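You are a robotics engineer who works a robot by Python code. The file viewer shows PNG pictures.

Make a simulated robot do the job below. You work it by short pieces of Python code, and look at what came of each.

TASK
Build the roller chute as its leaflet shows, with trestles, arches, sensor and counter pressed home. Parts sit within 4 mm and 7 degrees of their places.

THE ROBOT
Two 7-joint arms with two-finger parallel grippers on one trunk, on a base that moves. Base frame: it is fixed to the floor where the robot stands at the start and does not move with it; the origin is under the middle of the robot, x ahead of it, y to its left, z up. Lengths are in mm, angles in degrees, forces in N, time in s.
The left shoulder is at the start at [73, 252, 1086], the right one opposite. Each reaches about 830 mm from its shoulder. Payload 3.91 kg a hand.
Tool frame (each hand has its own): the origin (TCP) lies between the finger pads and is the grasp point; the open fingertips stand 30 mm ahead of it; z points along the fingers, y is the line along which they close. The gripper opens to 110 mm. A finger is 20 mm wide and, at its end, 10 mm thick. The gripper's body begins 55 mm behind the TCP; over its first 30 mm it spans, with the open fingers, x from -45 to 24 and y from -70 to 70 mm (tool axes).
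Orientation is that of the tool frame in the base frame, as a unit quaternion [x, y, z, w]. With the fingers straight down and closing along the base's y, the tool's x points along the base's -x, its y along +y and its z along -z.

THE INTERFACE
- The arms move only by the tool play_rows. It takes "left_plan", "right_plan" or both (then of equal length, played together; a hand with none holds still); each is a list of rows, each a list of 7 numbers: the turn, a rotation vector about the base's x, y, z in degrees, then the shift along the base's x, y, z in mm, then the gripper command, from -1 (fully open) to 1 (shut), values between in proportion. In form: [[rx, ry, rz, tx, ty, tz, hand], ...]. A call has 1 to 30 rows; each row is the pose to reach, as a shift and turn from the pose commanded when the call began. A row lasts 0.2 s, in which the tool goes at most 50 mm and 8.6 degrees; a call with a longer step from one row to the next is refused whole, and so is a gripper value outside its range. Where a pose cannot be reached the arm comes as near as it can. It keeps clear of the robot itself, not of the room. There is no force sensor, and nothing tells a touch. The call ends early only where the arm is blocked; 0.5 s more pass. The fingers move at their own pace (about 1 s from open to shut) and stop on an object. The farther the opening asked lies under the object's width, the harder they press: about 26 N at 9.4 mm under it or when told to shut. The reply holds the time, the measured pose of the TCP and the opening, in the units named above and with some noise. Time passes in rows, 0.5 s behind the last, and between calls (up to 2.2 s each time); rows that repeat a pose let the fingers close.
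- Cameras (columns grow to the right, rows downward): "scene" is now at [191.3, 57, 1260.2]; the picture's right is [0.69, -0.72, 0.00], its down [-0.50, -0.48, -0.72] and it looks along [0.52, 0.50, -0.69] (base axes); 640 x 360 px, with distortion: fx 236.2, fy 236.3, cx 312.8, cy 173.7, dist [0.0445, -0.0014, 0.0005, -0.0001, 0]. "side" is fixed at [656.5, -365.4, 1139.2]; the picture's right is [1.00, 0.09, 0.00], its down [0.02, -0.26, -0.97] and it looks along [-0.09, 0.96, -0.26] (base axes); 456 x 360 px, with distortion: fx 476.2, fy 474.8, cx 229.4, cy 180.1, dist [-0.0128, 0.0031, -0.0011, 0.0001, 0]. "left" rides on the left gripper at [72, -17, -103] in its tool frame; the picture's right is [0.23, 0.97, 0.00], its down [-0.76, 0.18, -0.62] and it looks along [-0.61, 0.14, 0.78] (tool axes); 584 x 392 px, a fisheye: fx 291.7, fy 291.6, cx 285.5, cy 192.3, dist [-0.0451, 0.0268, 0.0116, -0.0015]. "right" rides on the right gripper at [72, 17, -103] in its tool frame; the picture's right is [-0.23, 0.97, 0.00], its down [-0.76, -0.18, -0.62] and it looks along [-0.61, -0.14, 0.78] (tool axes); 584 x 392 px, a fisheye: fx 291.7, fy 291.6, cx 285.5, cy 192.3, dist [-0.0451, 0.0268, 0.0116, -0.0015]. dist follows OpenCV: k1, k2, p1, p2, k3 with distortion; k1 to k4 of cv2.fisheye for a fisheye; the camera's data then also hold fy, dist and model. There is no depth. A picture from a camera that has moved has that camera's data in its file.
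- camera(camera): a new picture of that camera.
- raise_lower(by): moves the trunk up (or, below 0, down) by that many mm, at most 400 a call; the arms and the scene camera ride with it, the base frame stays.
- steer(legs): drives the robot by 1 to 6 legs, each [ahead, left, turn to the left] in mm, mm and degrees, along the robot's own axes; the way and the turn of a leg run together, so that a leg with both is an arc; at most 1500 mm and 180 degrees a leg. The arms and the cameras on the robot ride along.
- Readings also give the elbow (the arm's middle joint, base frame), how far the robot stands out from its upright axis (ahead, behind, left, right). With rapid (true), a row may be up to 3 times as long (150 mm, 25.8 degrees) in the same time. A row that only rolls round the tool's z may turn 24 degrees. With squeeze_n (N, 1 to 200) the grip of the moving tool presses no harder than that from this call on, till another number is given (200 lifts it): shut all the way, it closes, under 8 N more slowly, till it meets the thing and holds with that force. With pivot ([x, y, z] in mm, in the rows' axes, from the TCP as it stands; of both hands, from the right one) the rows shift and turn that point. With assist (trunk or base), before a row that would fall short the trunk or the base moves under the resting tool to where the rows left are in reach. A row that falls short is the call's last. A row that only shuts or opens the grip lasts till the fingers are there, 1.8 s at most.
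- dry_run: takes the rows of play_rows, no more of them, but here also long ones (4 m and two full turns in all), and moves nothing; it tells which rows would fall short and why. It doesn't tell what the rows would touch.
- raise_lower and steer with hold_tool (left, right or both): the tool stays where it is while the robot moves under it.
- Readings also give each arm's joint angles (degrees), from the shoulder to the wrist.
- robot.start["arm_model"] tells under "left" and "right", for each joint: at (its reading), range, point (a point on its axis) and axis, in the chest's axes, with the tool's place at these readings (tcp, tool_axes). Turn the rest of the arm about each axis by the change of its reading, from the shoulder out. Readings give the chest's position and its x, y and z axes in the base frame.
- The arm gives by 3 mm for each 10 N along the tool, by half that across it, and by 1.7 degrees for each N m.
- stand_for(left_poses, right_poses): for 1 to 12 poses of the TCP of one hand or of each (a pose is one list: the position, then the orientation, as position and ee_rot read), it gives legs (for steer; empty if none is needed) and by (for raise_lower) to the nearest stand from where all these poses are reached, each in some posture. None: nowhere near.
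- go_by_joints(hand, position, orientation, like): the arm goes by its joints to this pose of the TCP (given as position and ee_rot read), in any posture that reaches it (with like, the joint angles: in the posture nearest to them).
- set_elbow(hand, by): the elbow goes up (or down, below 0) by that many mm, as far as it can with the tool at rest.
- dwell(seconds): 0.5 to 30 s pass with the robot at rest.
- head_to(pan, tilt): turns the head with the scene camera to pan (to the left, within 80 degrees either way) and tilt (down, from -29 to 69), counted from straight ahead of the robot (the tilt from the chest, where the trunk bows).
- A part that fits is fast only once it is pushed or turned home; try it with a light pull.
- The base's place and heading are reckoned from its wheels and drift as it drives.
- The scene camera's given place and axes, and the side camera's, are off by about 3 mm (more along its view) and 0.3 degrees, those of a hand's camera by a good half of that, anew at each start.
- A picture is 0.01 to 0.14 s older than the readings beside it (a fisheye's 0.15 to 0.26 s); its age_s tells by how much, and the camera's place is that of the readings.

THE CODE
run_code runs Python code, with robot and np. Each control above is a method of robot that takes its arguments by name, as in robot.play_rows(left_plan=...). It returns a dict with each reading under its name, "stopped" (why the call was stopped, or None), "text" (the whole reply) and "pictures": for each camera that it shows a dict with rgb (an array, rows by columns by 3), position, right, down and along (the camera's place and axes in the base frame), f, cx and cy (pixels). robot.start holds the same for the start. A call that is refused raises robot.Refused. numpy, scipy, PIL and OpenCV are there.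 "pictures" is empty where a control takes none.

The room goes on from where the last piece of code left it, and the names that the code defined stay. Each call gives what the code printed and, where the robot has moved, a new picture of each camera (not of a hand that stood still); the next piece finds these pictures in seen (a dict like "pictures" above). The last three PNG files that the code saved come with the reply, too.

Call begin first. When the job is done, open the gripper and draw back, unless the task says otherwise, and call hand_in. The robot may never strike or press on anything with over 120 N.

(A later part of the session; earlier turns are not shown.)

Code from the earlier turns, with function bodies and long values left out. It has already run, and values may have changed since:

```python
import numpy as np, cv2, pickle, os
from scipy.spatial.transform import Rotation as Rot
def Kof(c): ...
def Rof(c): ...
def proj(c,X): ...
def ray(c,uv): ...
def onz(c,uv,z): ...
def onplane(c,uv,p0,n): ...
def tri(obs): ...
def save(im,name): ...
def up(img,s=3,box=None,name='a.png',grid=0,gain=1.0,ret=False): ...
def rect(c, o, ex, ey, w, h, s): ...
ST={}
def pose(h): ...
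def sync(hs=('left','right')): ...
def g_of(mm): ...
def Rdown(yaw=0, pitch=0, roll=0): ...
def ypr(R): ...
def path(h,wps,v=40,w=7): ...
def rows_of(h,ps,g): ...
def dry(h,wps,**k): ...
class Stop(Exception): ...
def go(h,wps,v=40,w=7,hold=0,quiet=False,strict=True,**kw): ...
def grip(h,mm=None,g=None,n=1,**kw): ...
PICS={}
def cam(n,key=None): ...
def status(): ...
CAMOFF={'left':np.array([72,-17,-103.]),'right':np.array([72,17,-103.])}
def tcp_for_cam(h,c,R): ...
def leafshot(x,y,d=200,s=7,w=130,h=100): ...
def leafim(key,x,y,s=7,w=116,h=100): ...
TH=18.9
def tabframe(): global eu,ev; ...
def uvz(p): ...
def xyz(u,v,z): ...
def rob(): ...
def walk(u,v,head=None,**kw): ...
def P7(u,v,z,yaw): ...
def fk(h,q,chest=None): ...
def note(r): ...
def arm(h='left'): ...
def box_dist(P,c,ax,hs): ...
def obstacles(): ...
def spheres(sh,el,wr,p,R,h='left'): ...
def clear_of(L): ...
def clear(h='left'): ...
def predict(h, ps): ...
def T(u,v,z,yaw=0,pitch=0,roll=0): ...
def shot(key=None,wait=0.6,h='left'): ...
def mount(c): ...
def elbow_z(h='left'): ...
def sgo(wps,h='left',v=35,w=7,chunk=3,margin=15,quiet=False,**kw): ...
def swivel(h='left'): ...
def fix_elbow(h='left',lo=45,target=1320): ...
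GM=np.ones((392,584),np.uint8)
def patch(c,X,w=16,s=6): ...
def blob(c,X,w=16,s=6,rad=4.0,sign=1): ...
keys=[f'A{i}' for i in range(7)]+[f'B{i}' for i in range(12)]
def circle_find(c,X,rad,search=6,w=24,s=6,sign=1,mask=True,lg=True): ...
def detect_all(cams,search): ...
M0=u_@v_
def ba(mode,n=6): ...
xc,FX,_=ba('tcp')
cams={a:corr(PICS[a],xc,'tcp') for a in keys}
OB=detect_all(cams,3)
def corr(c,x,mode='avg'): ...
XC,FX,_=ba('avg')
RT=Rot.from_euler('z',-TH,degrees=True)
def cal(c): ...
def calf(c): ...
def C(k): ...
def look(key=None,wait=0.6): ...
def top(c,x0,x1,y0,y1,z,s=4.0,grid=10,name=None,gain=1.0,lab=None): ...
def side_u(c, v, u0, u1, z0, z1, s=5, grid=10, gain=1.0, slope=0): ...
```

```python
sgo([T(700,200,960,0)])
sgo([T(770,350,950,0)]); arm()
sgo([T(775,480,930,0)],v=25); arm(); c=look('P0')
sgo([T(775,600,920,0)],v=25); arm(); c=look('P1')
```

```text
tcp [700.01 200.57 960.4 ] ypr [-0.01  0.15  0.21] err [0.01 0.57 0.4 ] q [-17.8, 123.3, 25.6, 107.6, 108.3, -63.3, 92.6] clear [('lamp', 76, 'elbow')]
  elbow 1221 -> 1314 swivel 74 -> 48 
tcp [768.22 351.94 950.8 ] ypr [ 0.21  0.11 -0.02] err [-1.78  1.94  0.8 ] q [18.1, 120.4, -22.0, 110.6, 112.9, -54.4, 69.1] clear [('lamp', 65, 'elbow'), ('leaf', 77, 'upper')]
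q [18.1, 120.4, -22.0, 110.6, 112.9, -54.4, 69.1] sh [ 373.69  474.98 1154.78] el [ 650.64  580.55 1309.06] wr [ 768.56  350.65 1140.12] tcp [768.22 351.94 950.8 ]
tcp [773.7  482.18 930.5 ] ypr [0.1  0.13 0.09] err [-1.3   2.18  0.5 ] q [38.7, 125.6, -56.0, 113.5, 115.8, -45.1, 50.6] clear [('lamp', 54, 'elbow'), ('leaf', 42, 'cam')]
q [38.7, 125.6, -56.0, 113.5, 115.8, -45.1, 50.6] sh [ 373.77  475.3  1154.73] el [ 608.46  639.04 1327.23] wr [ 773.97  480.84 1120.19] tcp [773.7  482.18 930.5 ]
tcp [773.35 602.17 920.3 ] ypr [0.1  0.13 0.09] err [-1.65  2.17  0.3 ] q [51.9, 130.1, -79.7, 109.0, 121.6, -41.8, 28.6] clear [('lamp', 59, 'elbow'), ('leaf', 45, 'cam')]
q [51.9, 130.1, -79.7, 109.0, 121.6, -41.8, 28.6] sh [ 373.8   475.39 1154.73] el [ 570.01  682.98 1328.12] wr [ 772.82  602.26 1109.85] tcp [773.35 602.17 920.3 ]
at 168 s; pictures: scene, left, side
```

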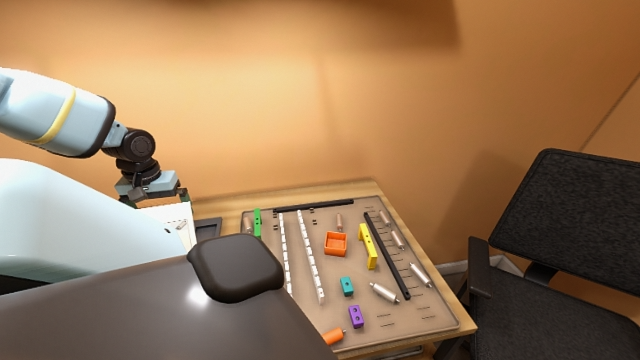

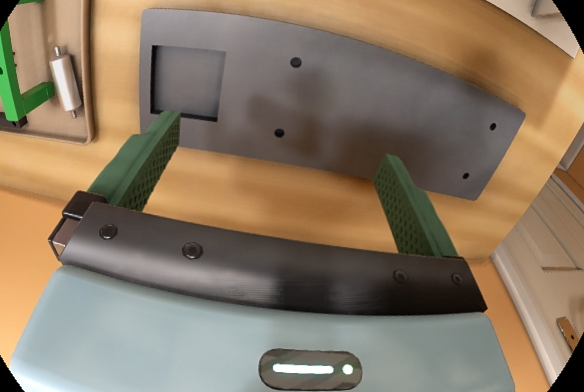

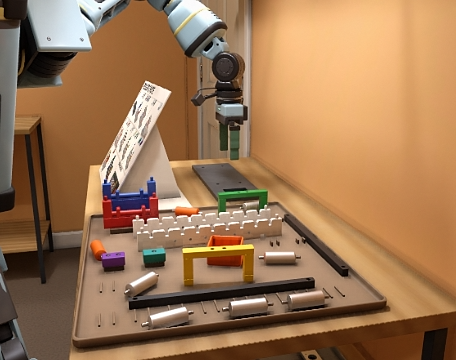

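```python
sgo([T(775,710,920,0)],v=25); c=look('P2')
sgo([T(775,805,910,0)],v=25); arm(); c=look('P3')
sgo([T(775,805,870,0)],v=25); arm(); c=look('P4')
sgo([T(775,610,870,0)],v=25); arm(); c=look('P5')
def patch(c,X,w=16,s=6): return rect(c,np.asarray(X,float)+[w/2,w/2,0],[0,-1,0],[-1,0,0],w,w,s)
def circle_find(c,X,rad,search=6,w=24,s=6,sign=1,mask=True,lg=True):
    X=np.asarray(X,float); uv=proj(c,X)
    if not(8<uv[0]<576 and 7<uv[1]<386): return None,None,0
    if mask and not GM[int(uv[1])-5:int(uv[1])+6,int(uv[0])-5:int(uv[0])+6].all(): return None,None,0
    im=patch(c,X,w,s); f=np.log(im.astype(np.float32).max(2)+25) if lg else im.astype(np.float32).mean(2)/100
    f=cv2.GaussianBlur(f,(0,0),0.25*s)
    gx=cv2.Sobel(f,cv2.CV_32F,1,0); gy=cv2.Sobel(f,cv2.CV_32F,0,1); m=np.hypot(gx,gy); k=1/np.sqrt(m+0.02); gx*=k; gy*=k
    n=int((rad+1.5)*s); J,I=np.mgrid[-n:n+1,-n:n+1]; r=np.hypot(I,J)+1e-6; wgt=np.exp(-((r-rad*s)/(0.45*s))**2/2); wgt/=wgt.sum()
    d=sign*(cv2.filter2D(gx,-1,(wgt*I/r).astype(np.float32))+cv2.filter2D(gy,-1,(wgt*J/r).astype(np.float32)))
    J,I=np.mgrid[:d.shape[0],:d.shape[1]]; d2=np.where(np.hypot(I-w*s/2,J-w*s/2)<search*s,d,-1e9)
    j,i=np.unravel_index(d2.argmax(),d.shape); sc=d[j,i]
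    def sub(a,b,c_): den=a-2*b+c_; return 0 if den>=0 else float(np.clip(0.5*(a-c_)/den,-1,1))
    i,j=i+sub(d[j,i-1],d[j,i],d[j,i+1]),j+sub(d[j-1,i],d[j,i],d[j+1,i])
    P=X+[w/2-j/s,w/2-i/s,0]
    im=im.copy(); cv2.circle(im,(int(round(i*16)),int(round(j*16))),int(rad*s*16),(255,0,0),1,cv2.LINE_AA,4)
    return proj(c,P),im,float(sc)
HP={'rn':[745,608,810],'rf':[806,609,810],'bn':[741,804,810],'bf':[802,805,810]}
for it in range(2):
  rows=[]
  for k,X in HP.items():
    ob=[];row=[]
    for a in ['P0','P1','P2','P3','P4','P5']:
        uv,im,sc=circle_find(C(a),X,3.4,7)
        if uv is not None: ob.append((C(a),uv))
        row.append(im if im is not None else np.zeros((144,144,3),np.uint8))
    rows.append(np.hstack(row)); HP[k],e=tri(ob); 
    if it: print(k,HP[k],e)
save(np.vstack(rows),'a.png'); top(C('P2'),690,860,470,870,HP['rn'][2],4,name='b.png',gain=1.2);
```

```text
tcp [773.88 710.54 920.7 ] ypr [0.1  0.13 0.09] err [-1.12  0.54  0.7 ] q [64.2, 132.5, -95.4, 97.7, 126.9, -46.0, 8.3] clear [('leaf', 50, 'cam')]
tcp [773.14 806.24 909.9 ] ypr [ 0.1 -0.   0. ] err [-1.86  1.24 -0.1 ] q [74.7, 131.3, -107.3, 82.1, 131.4, -51.3, -8.6] clear [('leaf', 56, 'cam')]
q [74.7, 131.3, -107.3, 82.1, 131.4, -51.3, -8.6] sh [ 373.02  475.23 1156.03] el [ 527.8   745.5  1277.05] wr [ 773.8   805.68 1100.52] tcp [773.14 806.24 909.9 ]
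tcp [773.7  806.04 870.3 ] ypr [0.1  0.02 0.11] err [-1.3   1.04  0.3 ] q [78.3, 127.6, -112.9, 80.5, 130.9, -47.2, -8.4] clear [('leaf', 35, 'fore')]
q [78.3, 127.6, -112.9, 80.5, 130.9, -47.2, -8.4] sh [ 372.89  475.17 1155.95] el [ 540.07  747.15 1254.58] wr [ 773.42  805.15 1060.98] tcp [773.7  806.04 870.3 ]
  elbow 1255 -> 1281 swivel 34 -> 18 
tcp [772.97 610.64 870.1 ] ypr [-0.01  0.15  0.21] err [-2.03  0.64  0.1 ] q [35.3, 125.0, -78.9, 106.2, 134.2, -28.0, 19.1] clear [('lamp', 57, 'elbow'), ('leaf', 57, 'fore')]
q [35.3, 125.0, -78.9, 106.2, 134.2, -28.0, 19.1] sh [ 374.21  475.66 1157.22] el [ 612.75  641.51 1322.23] wr [ 774.26  609.94 1061.06] tcp [772.97 610.64 870.1 ]
rn [743.06 604.05 813.47] [0.81, 1.03, 0.46, 1.74, 0.78, 1.06]
rf [802.46 605.41 813.88] [0.89, 1.07, 0.72, 0.58]
bn [739.29 799.33 812.09] [0.35, 0.56, 0.16, 1.32, 0.45, 0.48]
bf [799.42 800.48 811.87] [0.3, 0.61, 0.51, 1.19, 0.61, 0.27]
at 179 s; pictures: scene, left, side, a.png, b.png
```

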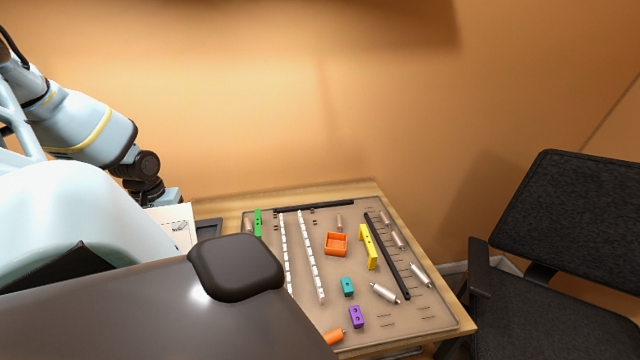

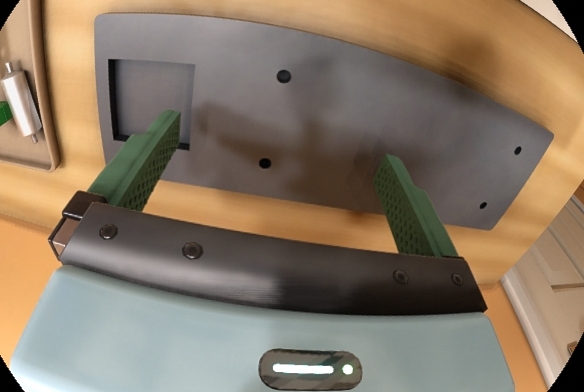

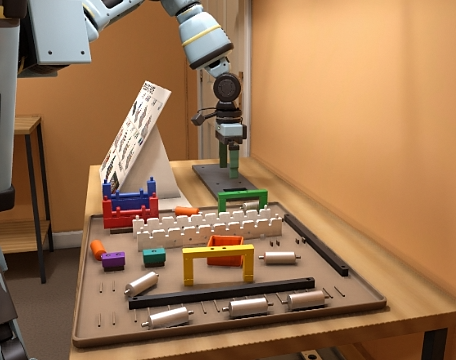

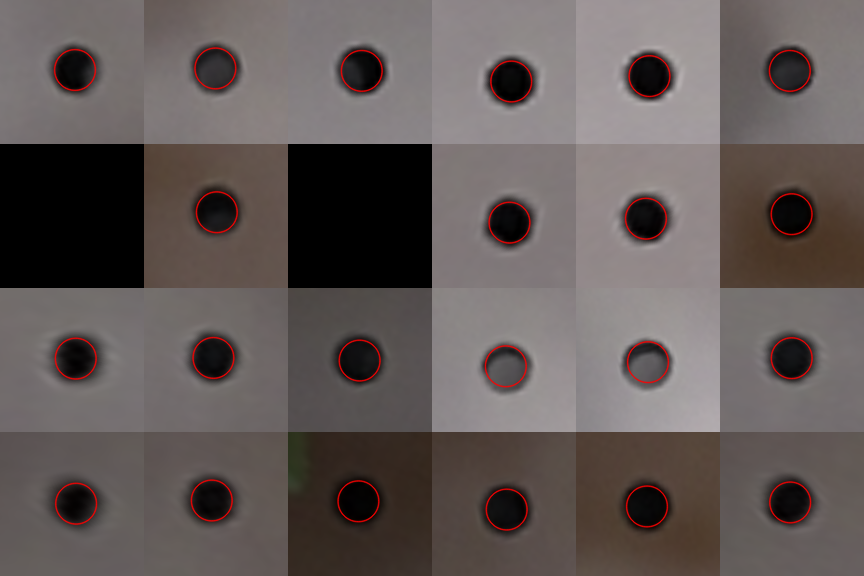

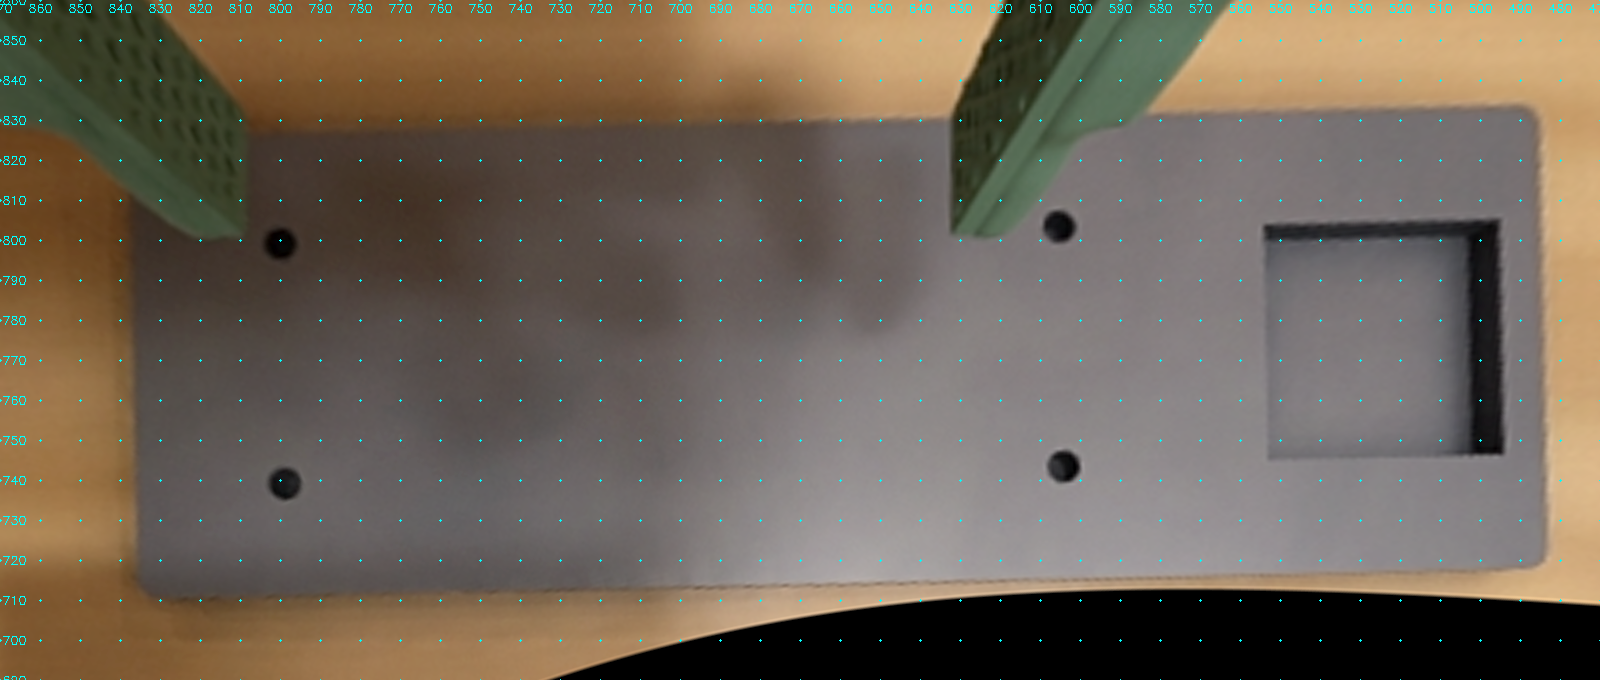

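```python
sgo([T(775,600,950,0),T(770,340,960,0),T(680,240,970,0)])
walk(-10,401,rob()[1]); arm()
sgo([T(520,300,950,0)]); c=look('T0')
sgo([T(520,335,935,0)]); c=look('T1'); arm()
up(C('T0'),3,(200,0,584,240),'a.png',grid=20)
```

```text
would come too near ('lamp', 14, 'elbow') now {'lamp': (37, 'elbow'), 'leaflet': (43, 'cam'), 'stand': (108, 'finger'), 'wall': (114, 'fore')}
q [39.7, 135.5, -75.3, 109.6, 136.7, -38.0, 18.1] sh [ 374.07  475.49 1157.27] el [ 569.97  644.18 1369.  ] wr [ 773.25  600.28 1140.87] tcp [772.42 600.69 950.  ]
Traceback (most recent call last):
  File "code34", line 2, in <module>
    sgo([T(775,600,950,0),T(770,340,960,0),T(680,240,970,0)])
    ~~~^^^^^^^^^^^^^^^^^^^^^^^^^^^^^^^^^^^^^^^^^^^^^^^^^^^^^^
Stop: clearance
at 180 s; pictures: scene, left, side
```

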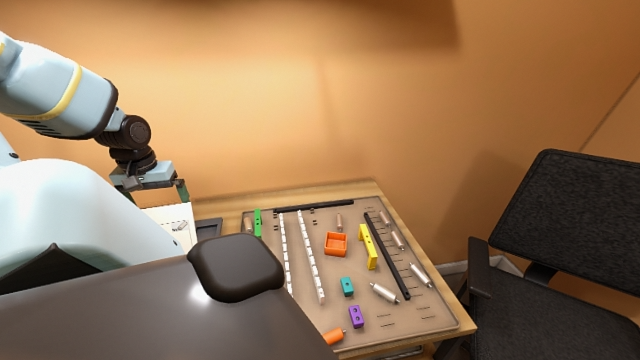

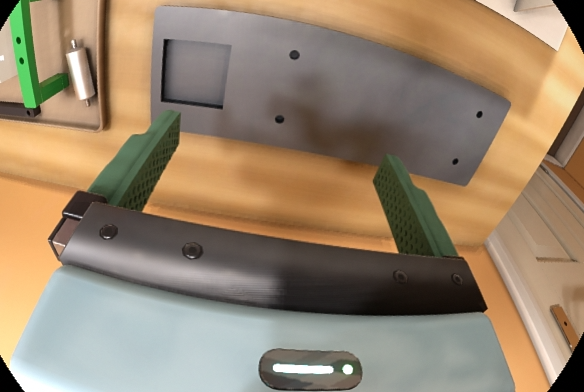

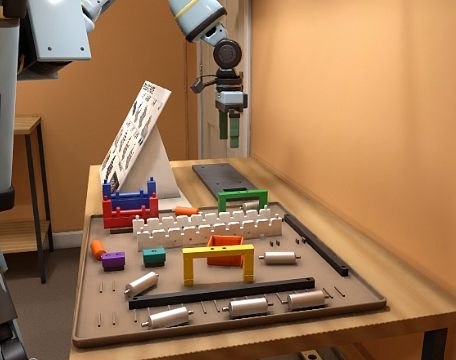

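```python
def fix_elbow(h='left',lo=40,target=1315):
    cl=clear(h); s,cz,r,z=swivel(h); by=0
    want=min(cz+r*np.cos(np.radians(22)),target)
    if ((abs(s)>42 and z<1250) or (cl['leaflet'][0]<lo and cl['leaflet'][1] in('elbow','fore','upper'))) and want>z+12: by=min(want-z,120)
    elif z>1342 and cl['lamp'][0]<60: by=target-z
    if by:
        rr=note(robot.set_elbow(hand=h,by=float(by))); print('  elbow',round(z),'->',round(elbow_z(h)),'swivel',round(s),'->',round(swivel(h)[0]),rr['stopped'] or '')
sgo([T(770,340,960,0),T(680,240,970,0)])
walk(-10,401,rob()[1]); arm()
sgo([T(520,300,950,0)]); c=look('T0')
sgo([T(520,335,945,0)]); c=look('T1'); arm()
up(C('T0'),3,(200,0,584,240),'a.png',grid=20)
```

```text
elbow 1369 -> 1312 swivel 25 -> 47 
  elbow 1158 -> 1284 swivel 89 -> 59 
tcp [678.71 241.47 971.1 ] ypr [0.1  0.04 0.23] err [-1.29  1.47  1.1 ] q [-3.1, 123.9, 11.1, 117.3, 109.6, -59.5, 93.9] clear [('lamp', 65, 'elbow'), ('leaf', 31, 'upper')]
walk [[-65.2615333103167, -115.26603160432748, 0]] None -> [ -7.09 397.     0.  ] -41.0
q [-3.2, 124.0, 11.1, 117.4, 109.4, -59.3, 94.1] sh [ 241.4   474.52 1156.24] el [ 535.48  510.34 1310.78] wr [ 546.    240.13 1161.9 ] tcp [546.85 242.86 971.6 ]
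tcp [518.99 297.95 949.4 ] ypr [ 0.1   0.34 -0.06] err [-1.01 -2.05 -0.6 ] q [10.2, 117.4, -3.6, 129.4, 99.7, -58.7, 99.6] clear [('leaf', 72, 'finger')]
tcp [519.06 333.34 945.1 ] ypr [ 0.1   0.21 -0.15] err [-0.94 -1.66  0.1 ] q [22.7, 117.1, -18.3, 132.9, 97.8, -57.2, 96.8] clear [('leaf', 36, 'finger'), ('stan', 64, 'finger')]
q [22.6, 117.1, -18.1, 132.8, 97.8, -57.3, 96.9] sh [ 241.59  474.46 1156.16] el [ 519.04  594.88 1298.19] wr [ 518.76  332.41 1135.7 ] tcp [519.06 333.34 945.3 ]
at 192 s; pictures: scene, right, left, side, a.png
```

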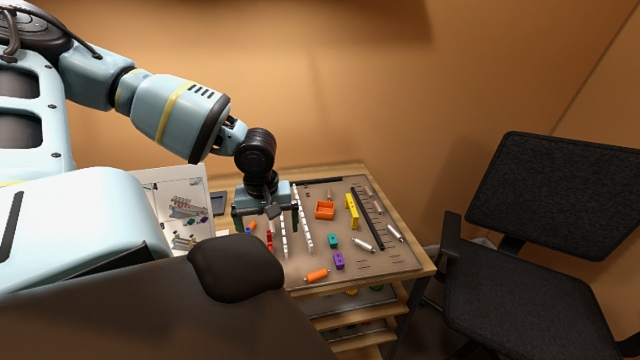

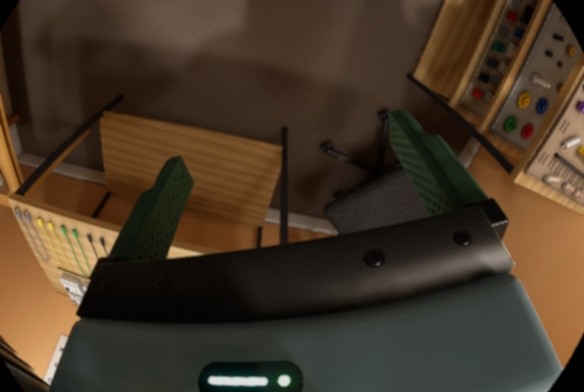

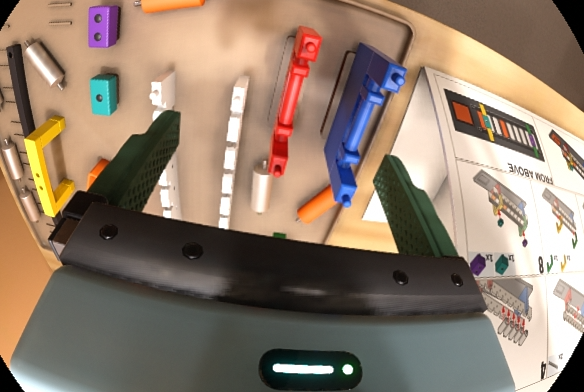

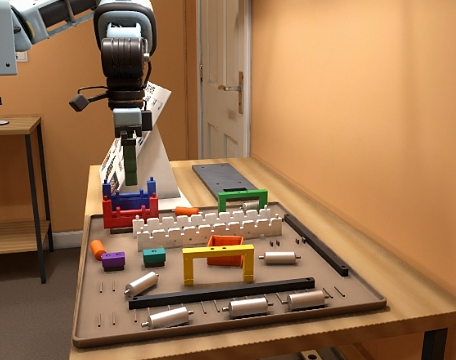

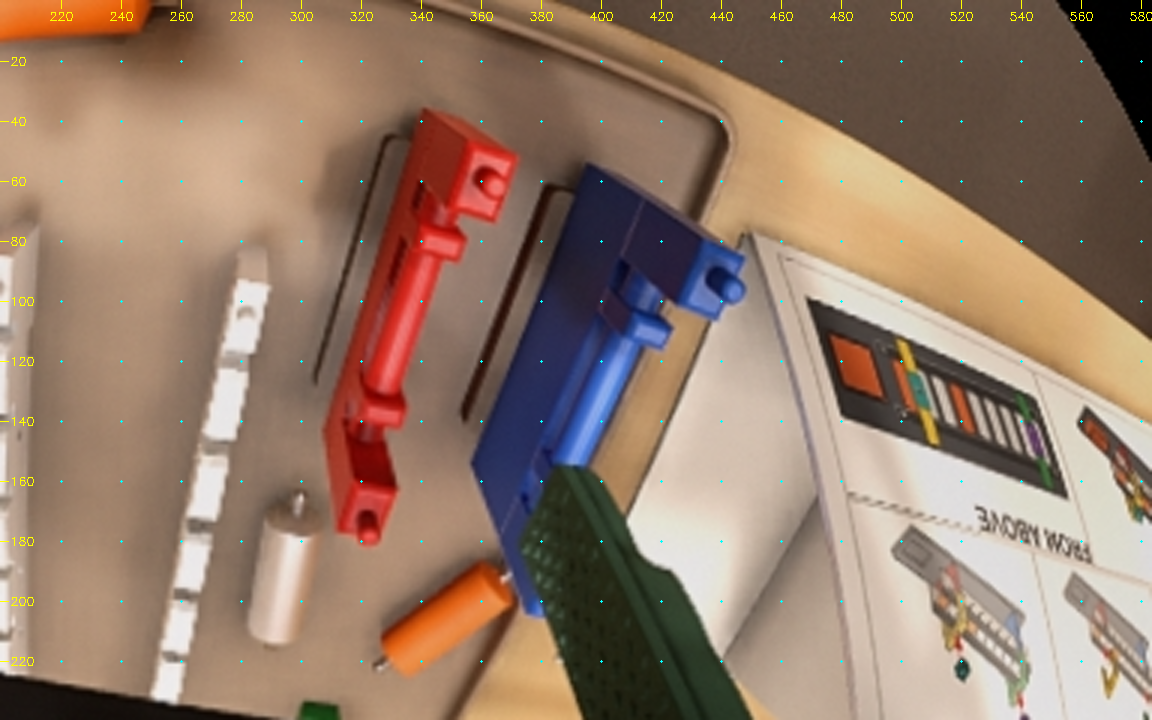

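```python
sgo([T(520,230,925,0)]); c=look('T2')
sgo([T(530,250,915,50,25)]); c=look('T3'); arm()
up(C('T1'),5,(250,10,450,220),'a.png',grid=10,gain=1.2)
up(C('T2'),5,(360,30,560,240),'b.png',grid=10,gain=1.2)
up(C('T3'),4,(180,0,480,240),'c.png',grid=10,gain=1.2)
```

```text
tcp [520.14 229.07 925.5 ] ypr [0.21 0.26 0.19] err [ 0.14 -0.93  0.5 ] q [-13.9, 125.4, 16.5, 119.7, 102.6, -53.9, 103.1] clear []
tcp [530.52 249.19 912.6 ] ypr [50.25 25.08 -0.03] err [ 0.52 -0.81 -2.4 ] q [-24.9, 135.6, 22.9, 118.5, 94.4, -71.0, 166.8] clear []
q [-24.9, 135.7, 22.9, 118.4, 94.4, -71.0, 166.6] sh [ 241.66  475.92 1154.55] el [ 538.81  409.29 1292.08] wr [ 478.94  187.22 1086.2 ] tcp [530.71 248.81 913.  ]
at 197 s; pictures: scene, left, side, a.png, b.png, c.png
```

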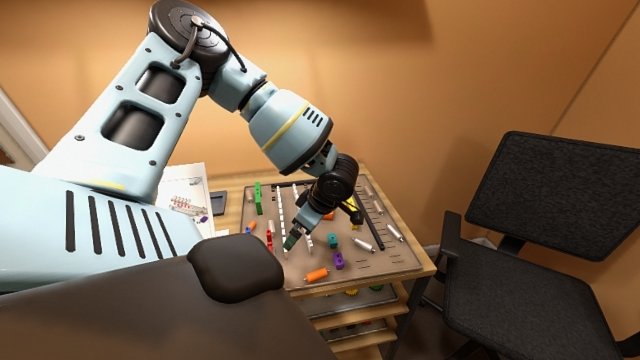

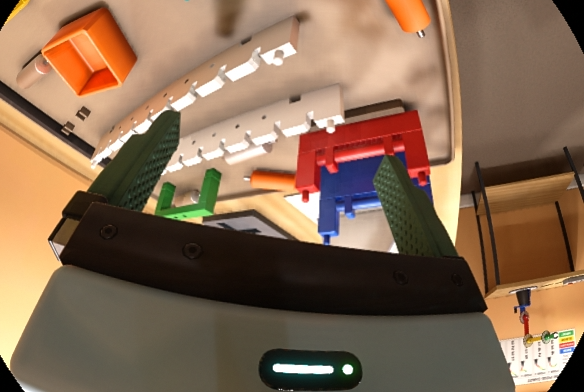

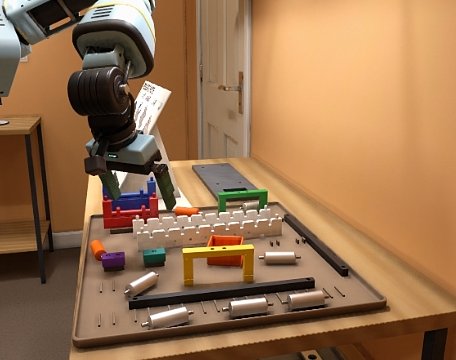

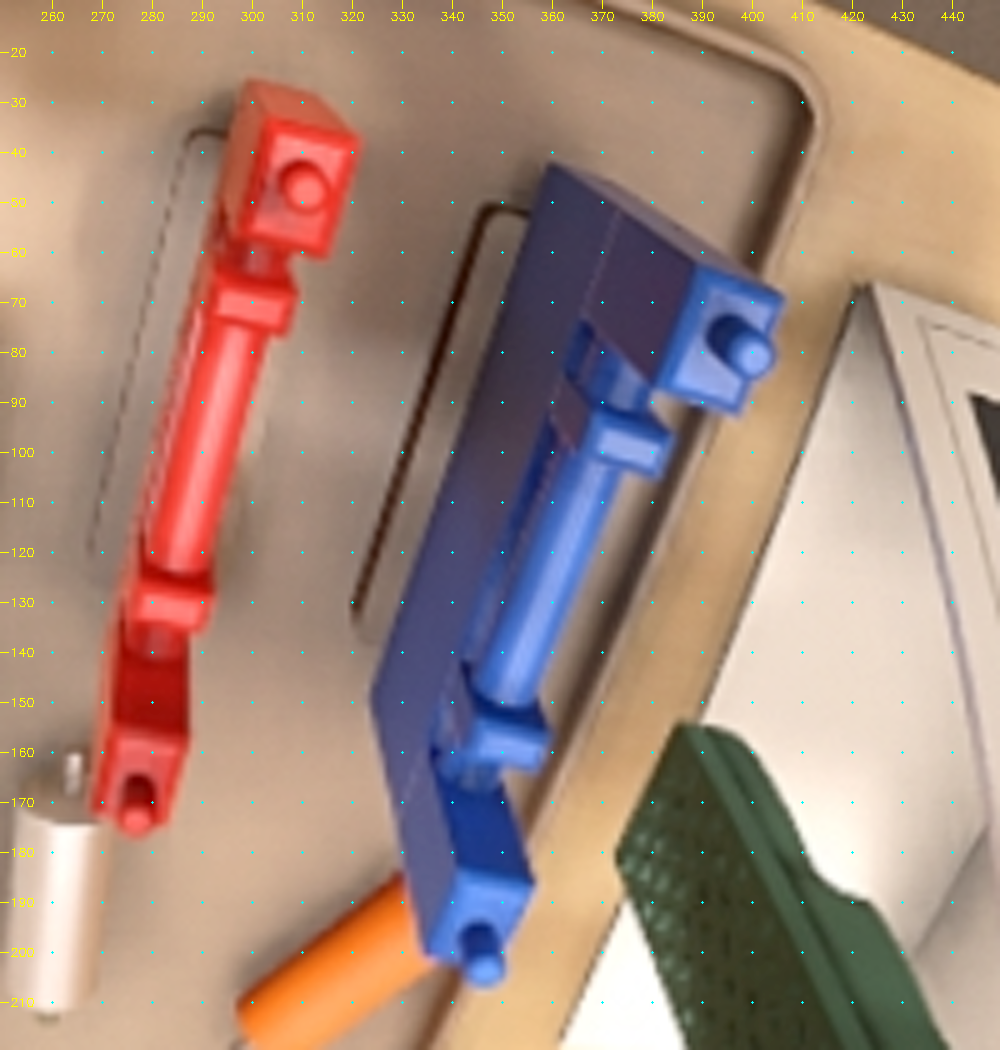

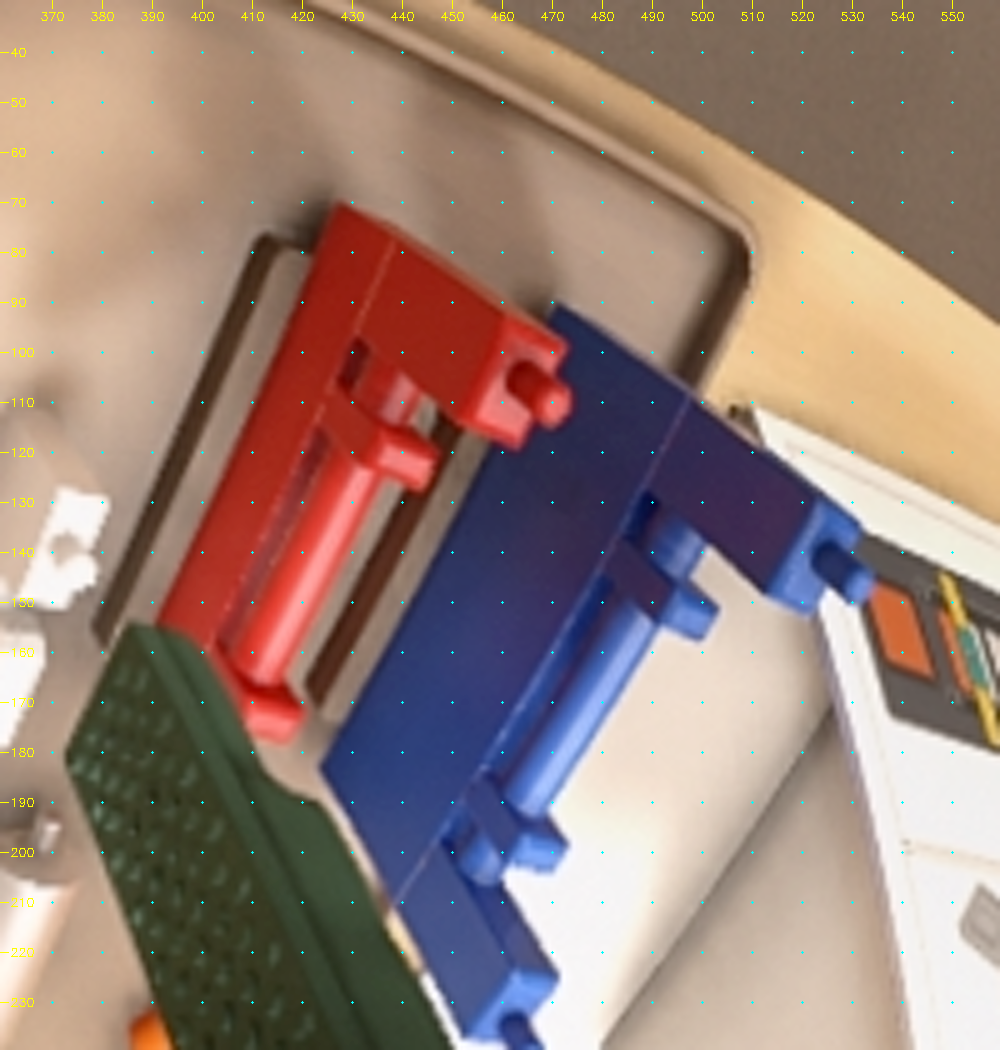

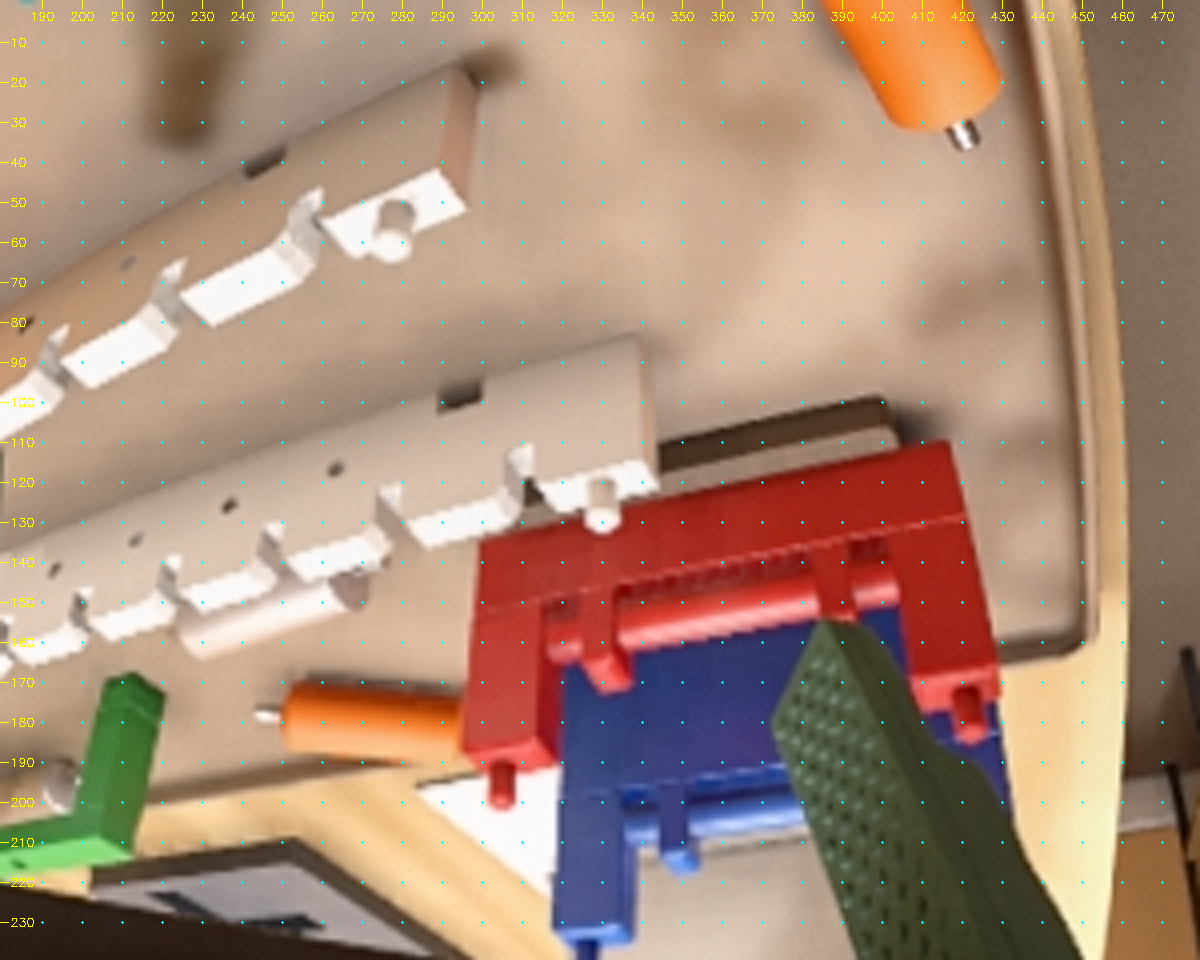

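```python
def t3(**k):
    X,e=tri([(C(a),uv) for a,uv in k.items()]); return X,e
for nm,k in [('r post a',dict(T1=(302.5,33.5),T2=(459.5,92),T3=(428.5,167))),('r post b',dict(T1=(322,37),T2=(473.5,99))),('r post c',dict(T1=(315,61),T2=(463,119.5))),('r post d',dict(T1=(296.5,57),T2=(450.5,113.5),T3=(408.5,170))),
 ('r bot near',dict(T1=(299,25.5),T2=(427,70),T3=(416.5,110))),('r far post',dict(T1=(268,172),T3=(295.5,187))),('r far post in',dict(T1=(272.5,156.5),T3=(314,184))),('r pin',dict(T1=(310.5,47.5),T2=(470,110.5),T3=(422,182))),('r pin2',dict(T1=(276.7,173.5),T3=(305,199))),
 ('b post a',dict(T1=(388.5,62),T2=(523,129))),('b post b',dict(T1=(406,68.5),T2=(532,135))),('b post c',dict(T1=(397.5,92.5),T2=(522,153))),('b post d',dict(T1=(380,86),T2=(512.5,148.5))),
 ('b bot near',dict(T1=(359.5,42),T2=(470.5,90))),('b bot far',dict(T1=(323.5,149),T2=(423.5,183))),('b far post',dict(T1=(334.5,200.5),T2=(452,237),T3=(317.5,232))),('b far post in',dict(T1=(340.5,184),T2=(463,222),T3=(335,230))),('b pin',dict(T1=(400.5,81),T2=(531.5,147))),
 ('leaf BR',dict(T1=(424,66),T2=(511,111),T0=(450,77)))]:
    print(nm,*t3(**k))
```

```text
r post a [464.38 333.08 867.05] [0.87, 1.18, 0.41]
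r post b [463.77 345.06 868.26] [0.17, 0.15]
r post c [480.3  345.14 867.63] [0.06, 0.06]
r post d [480.02 333.33 867.18] [1.11, 0.14, 0.87]
r bot near [464.47 333.69 812.67] [0.55, 0.45, 0.26]
r far post [569.99 334.06 866.02] [1.14, 1.08]
r far post in [554.8  334.56 866.06] [2.2, 2.06]
r pin [470.99 339.56 875.47] [0.8, 1.27, 0.84]
r pin2 [563.58 339.65 875.04] [1.28, 1.17]
b post a [463.79 382.95 887.73] [0.57, 0.48]
b post b [463.91 394.43 888.62] [0.1, 0.09]
b post c [479.62 394.85 888.9 ] [0.58, 0.48]
b post d [479.66 382.95 888.31] [0.25, 0.21]
b bot near [464.26 384.05 812.  ] [0.38, 0.36]
b bot far [568.8  383.74 813.93] [0.57, 0.54]
b far post [570.   384.68 886.32] [0.89, 0.48, 0.47]
b far post in [552.94 383.65 886.77] [2.55, 1.43, 0.97]
b pin [470.65 389.9  897.24] [0.7, 0.58]
leaf BR [464.15 448.53 807.48] [1.0, 0.65, 1.0]
at 197 s; pictures: none, as the robot has not moved
```

```python
a=side_u(C('T3'),333.3,450,585,795,900,s=6,slope=0.008,gain=1.3); b=side_u(C('T2'),383.2,450,585,795,900,s=6,slope=0.008,gain=1.5)
save(np.hstack([a,b]),'a.png')
top(C('T2'),480,800,200,320,838,4,name='b.png');
up(C('B11'),4,(200,80,470,245),'c.png',grid=10,gain=1.0)
```

```text
at 197 s; pictures: a.png, b.png, c.png
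```

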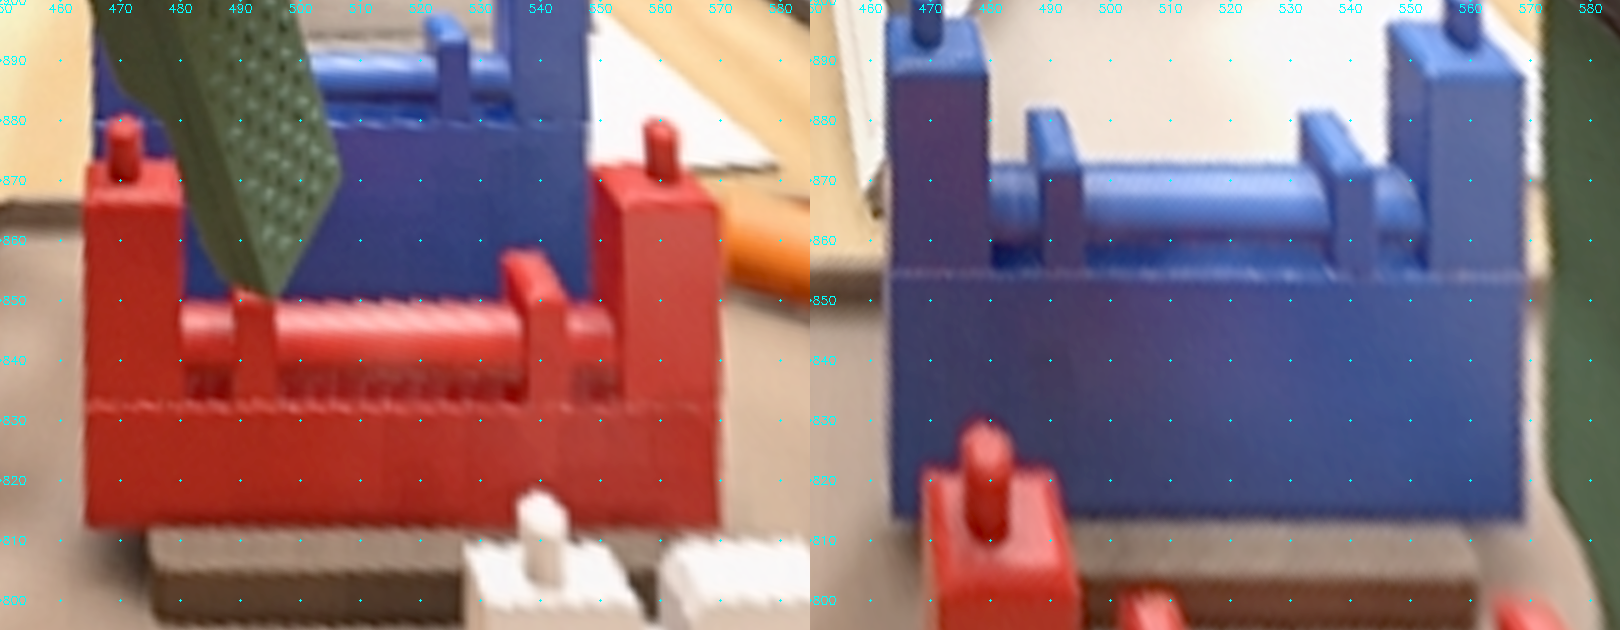

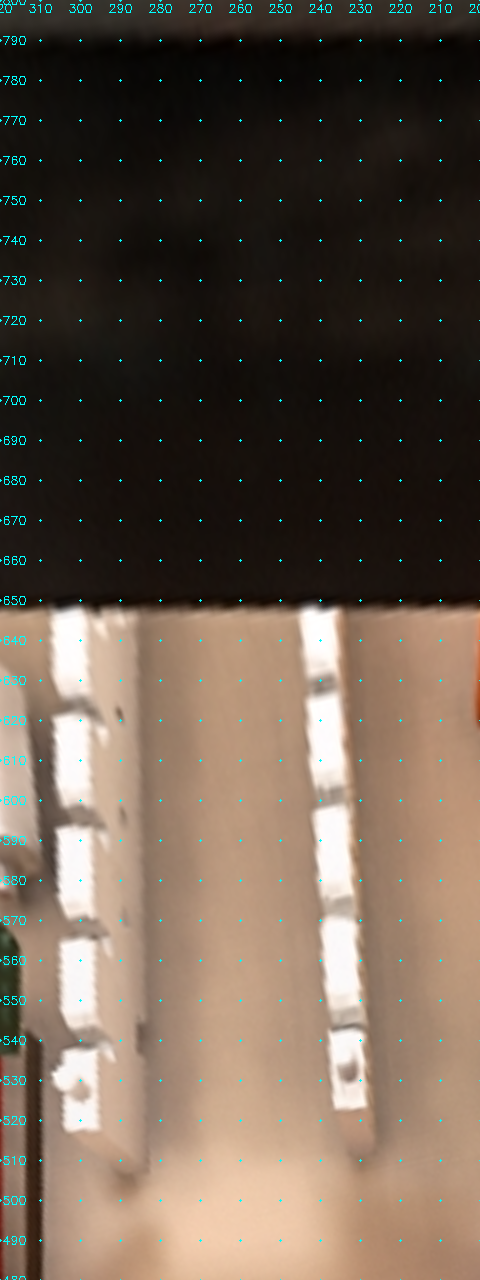

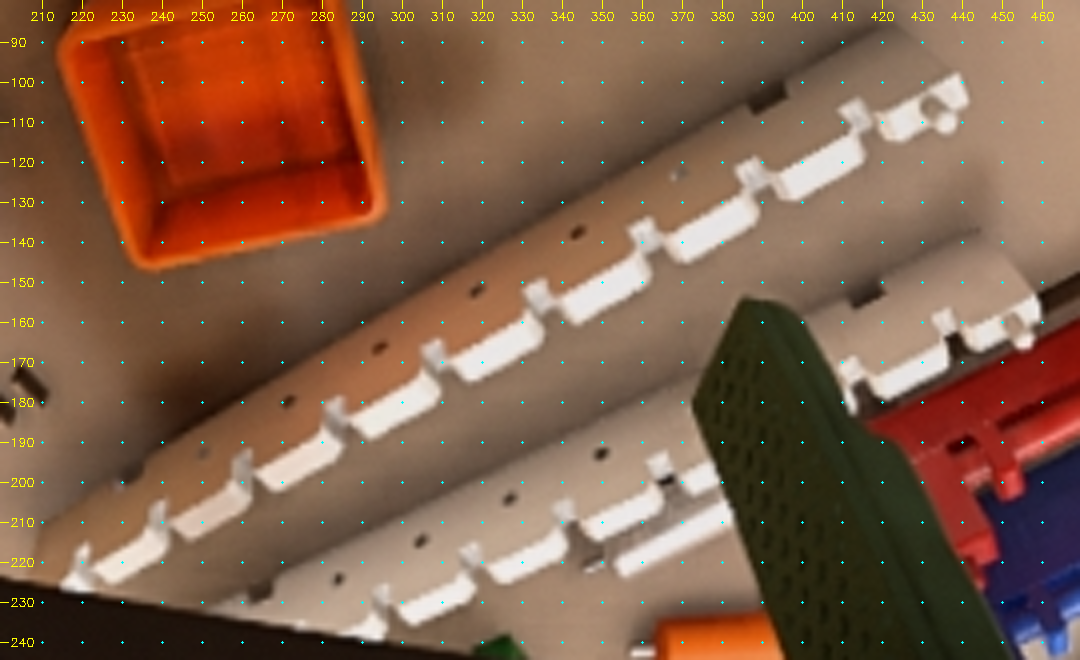

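```python
sgo([T(520,280,950,0)])
grip('left',30)
c=look('G30')
def toolcam(c):
    c2=dict(c); Ri=c['R'].inv()
    c2['position']=Ri.apply(c['position']-c['P'])
    for k in('right','down','along'): c2[k]=Ri.apply(c[k])
    return c2
tc=toolcam(c)
up(c,2.5,(0,100,584,340),'a.png',grid=20,gain=1.8)
for uv in [(97,203),(478,260),(62,265),(487,312)]: print(uv,onplane(tc,uv,[0,0,-55],[0,0,1]),onplane(tc,uv,[24,0,0],[1,0,0]))
sc=calf(cam('scene')); sd=calf(cam('side'))
up(sc,5,(220,100,360,260),'b.png',grid=10,gain=1.3)
print(proj(sc,c['P']+c['R'].apply([[24,57,-55],[24,-57,-55],[24,57,-85],[24,-57,-85]])))
```

```text
tcp [519.21 278.22 950.  ] ypr [ 0.1  -0.15 -0.21] err [-0.79 -1.78  0.  ] q [-2.7, 106.4, 16.2, 126.7, 94.7, -71.4, 102.2] clear [('leaf', 70, 'fore')]
left opening 29.8 pos [401.0, 431.1, 950.0] 
(97, 203) [ 22.01 -53.21 -55.  ] [ 24.   -51.73 -56.86]
(478, 260) [ 22.53  62.32 -55.  ] [ 24.    60.07 -56.39]
(62, 265) [-16.31 -80.47 -55.  ] [ 24.   -51.15 -76.53]
(487, 312) [-14.51 106.06 -55.  ] [ 24.    52.79 -75.99]
[[262.86 213.46]
 [317.61 206.58]
 [260.99 202.43]
 [317.71 195.7 ]]
at 202 s; pictures: scene, left, side, a.png, b.png
```

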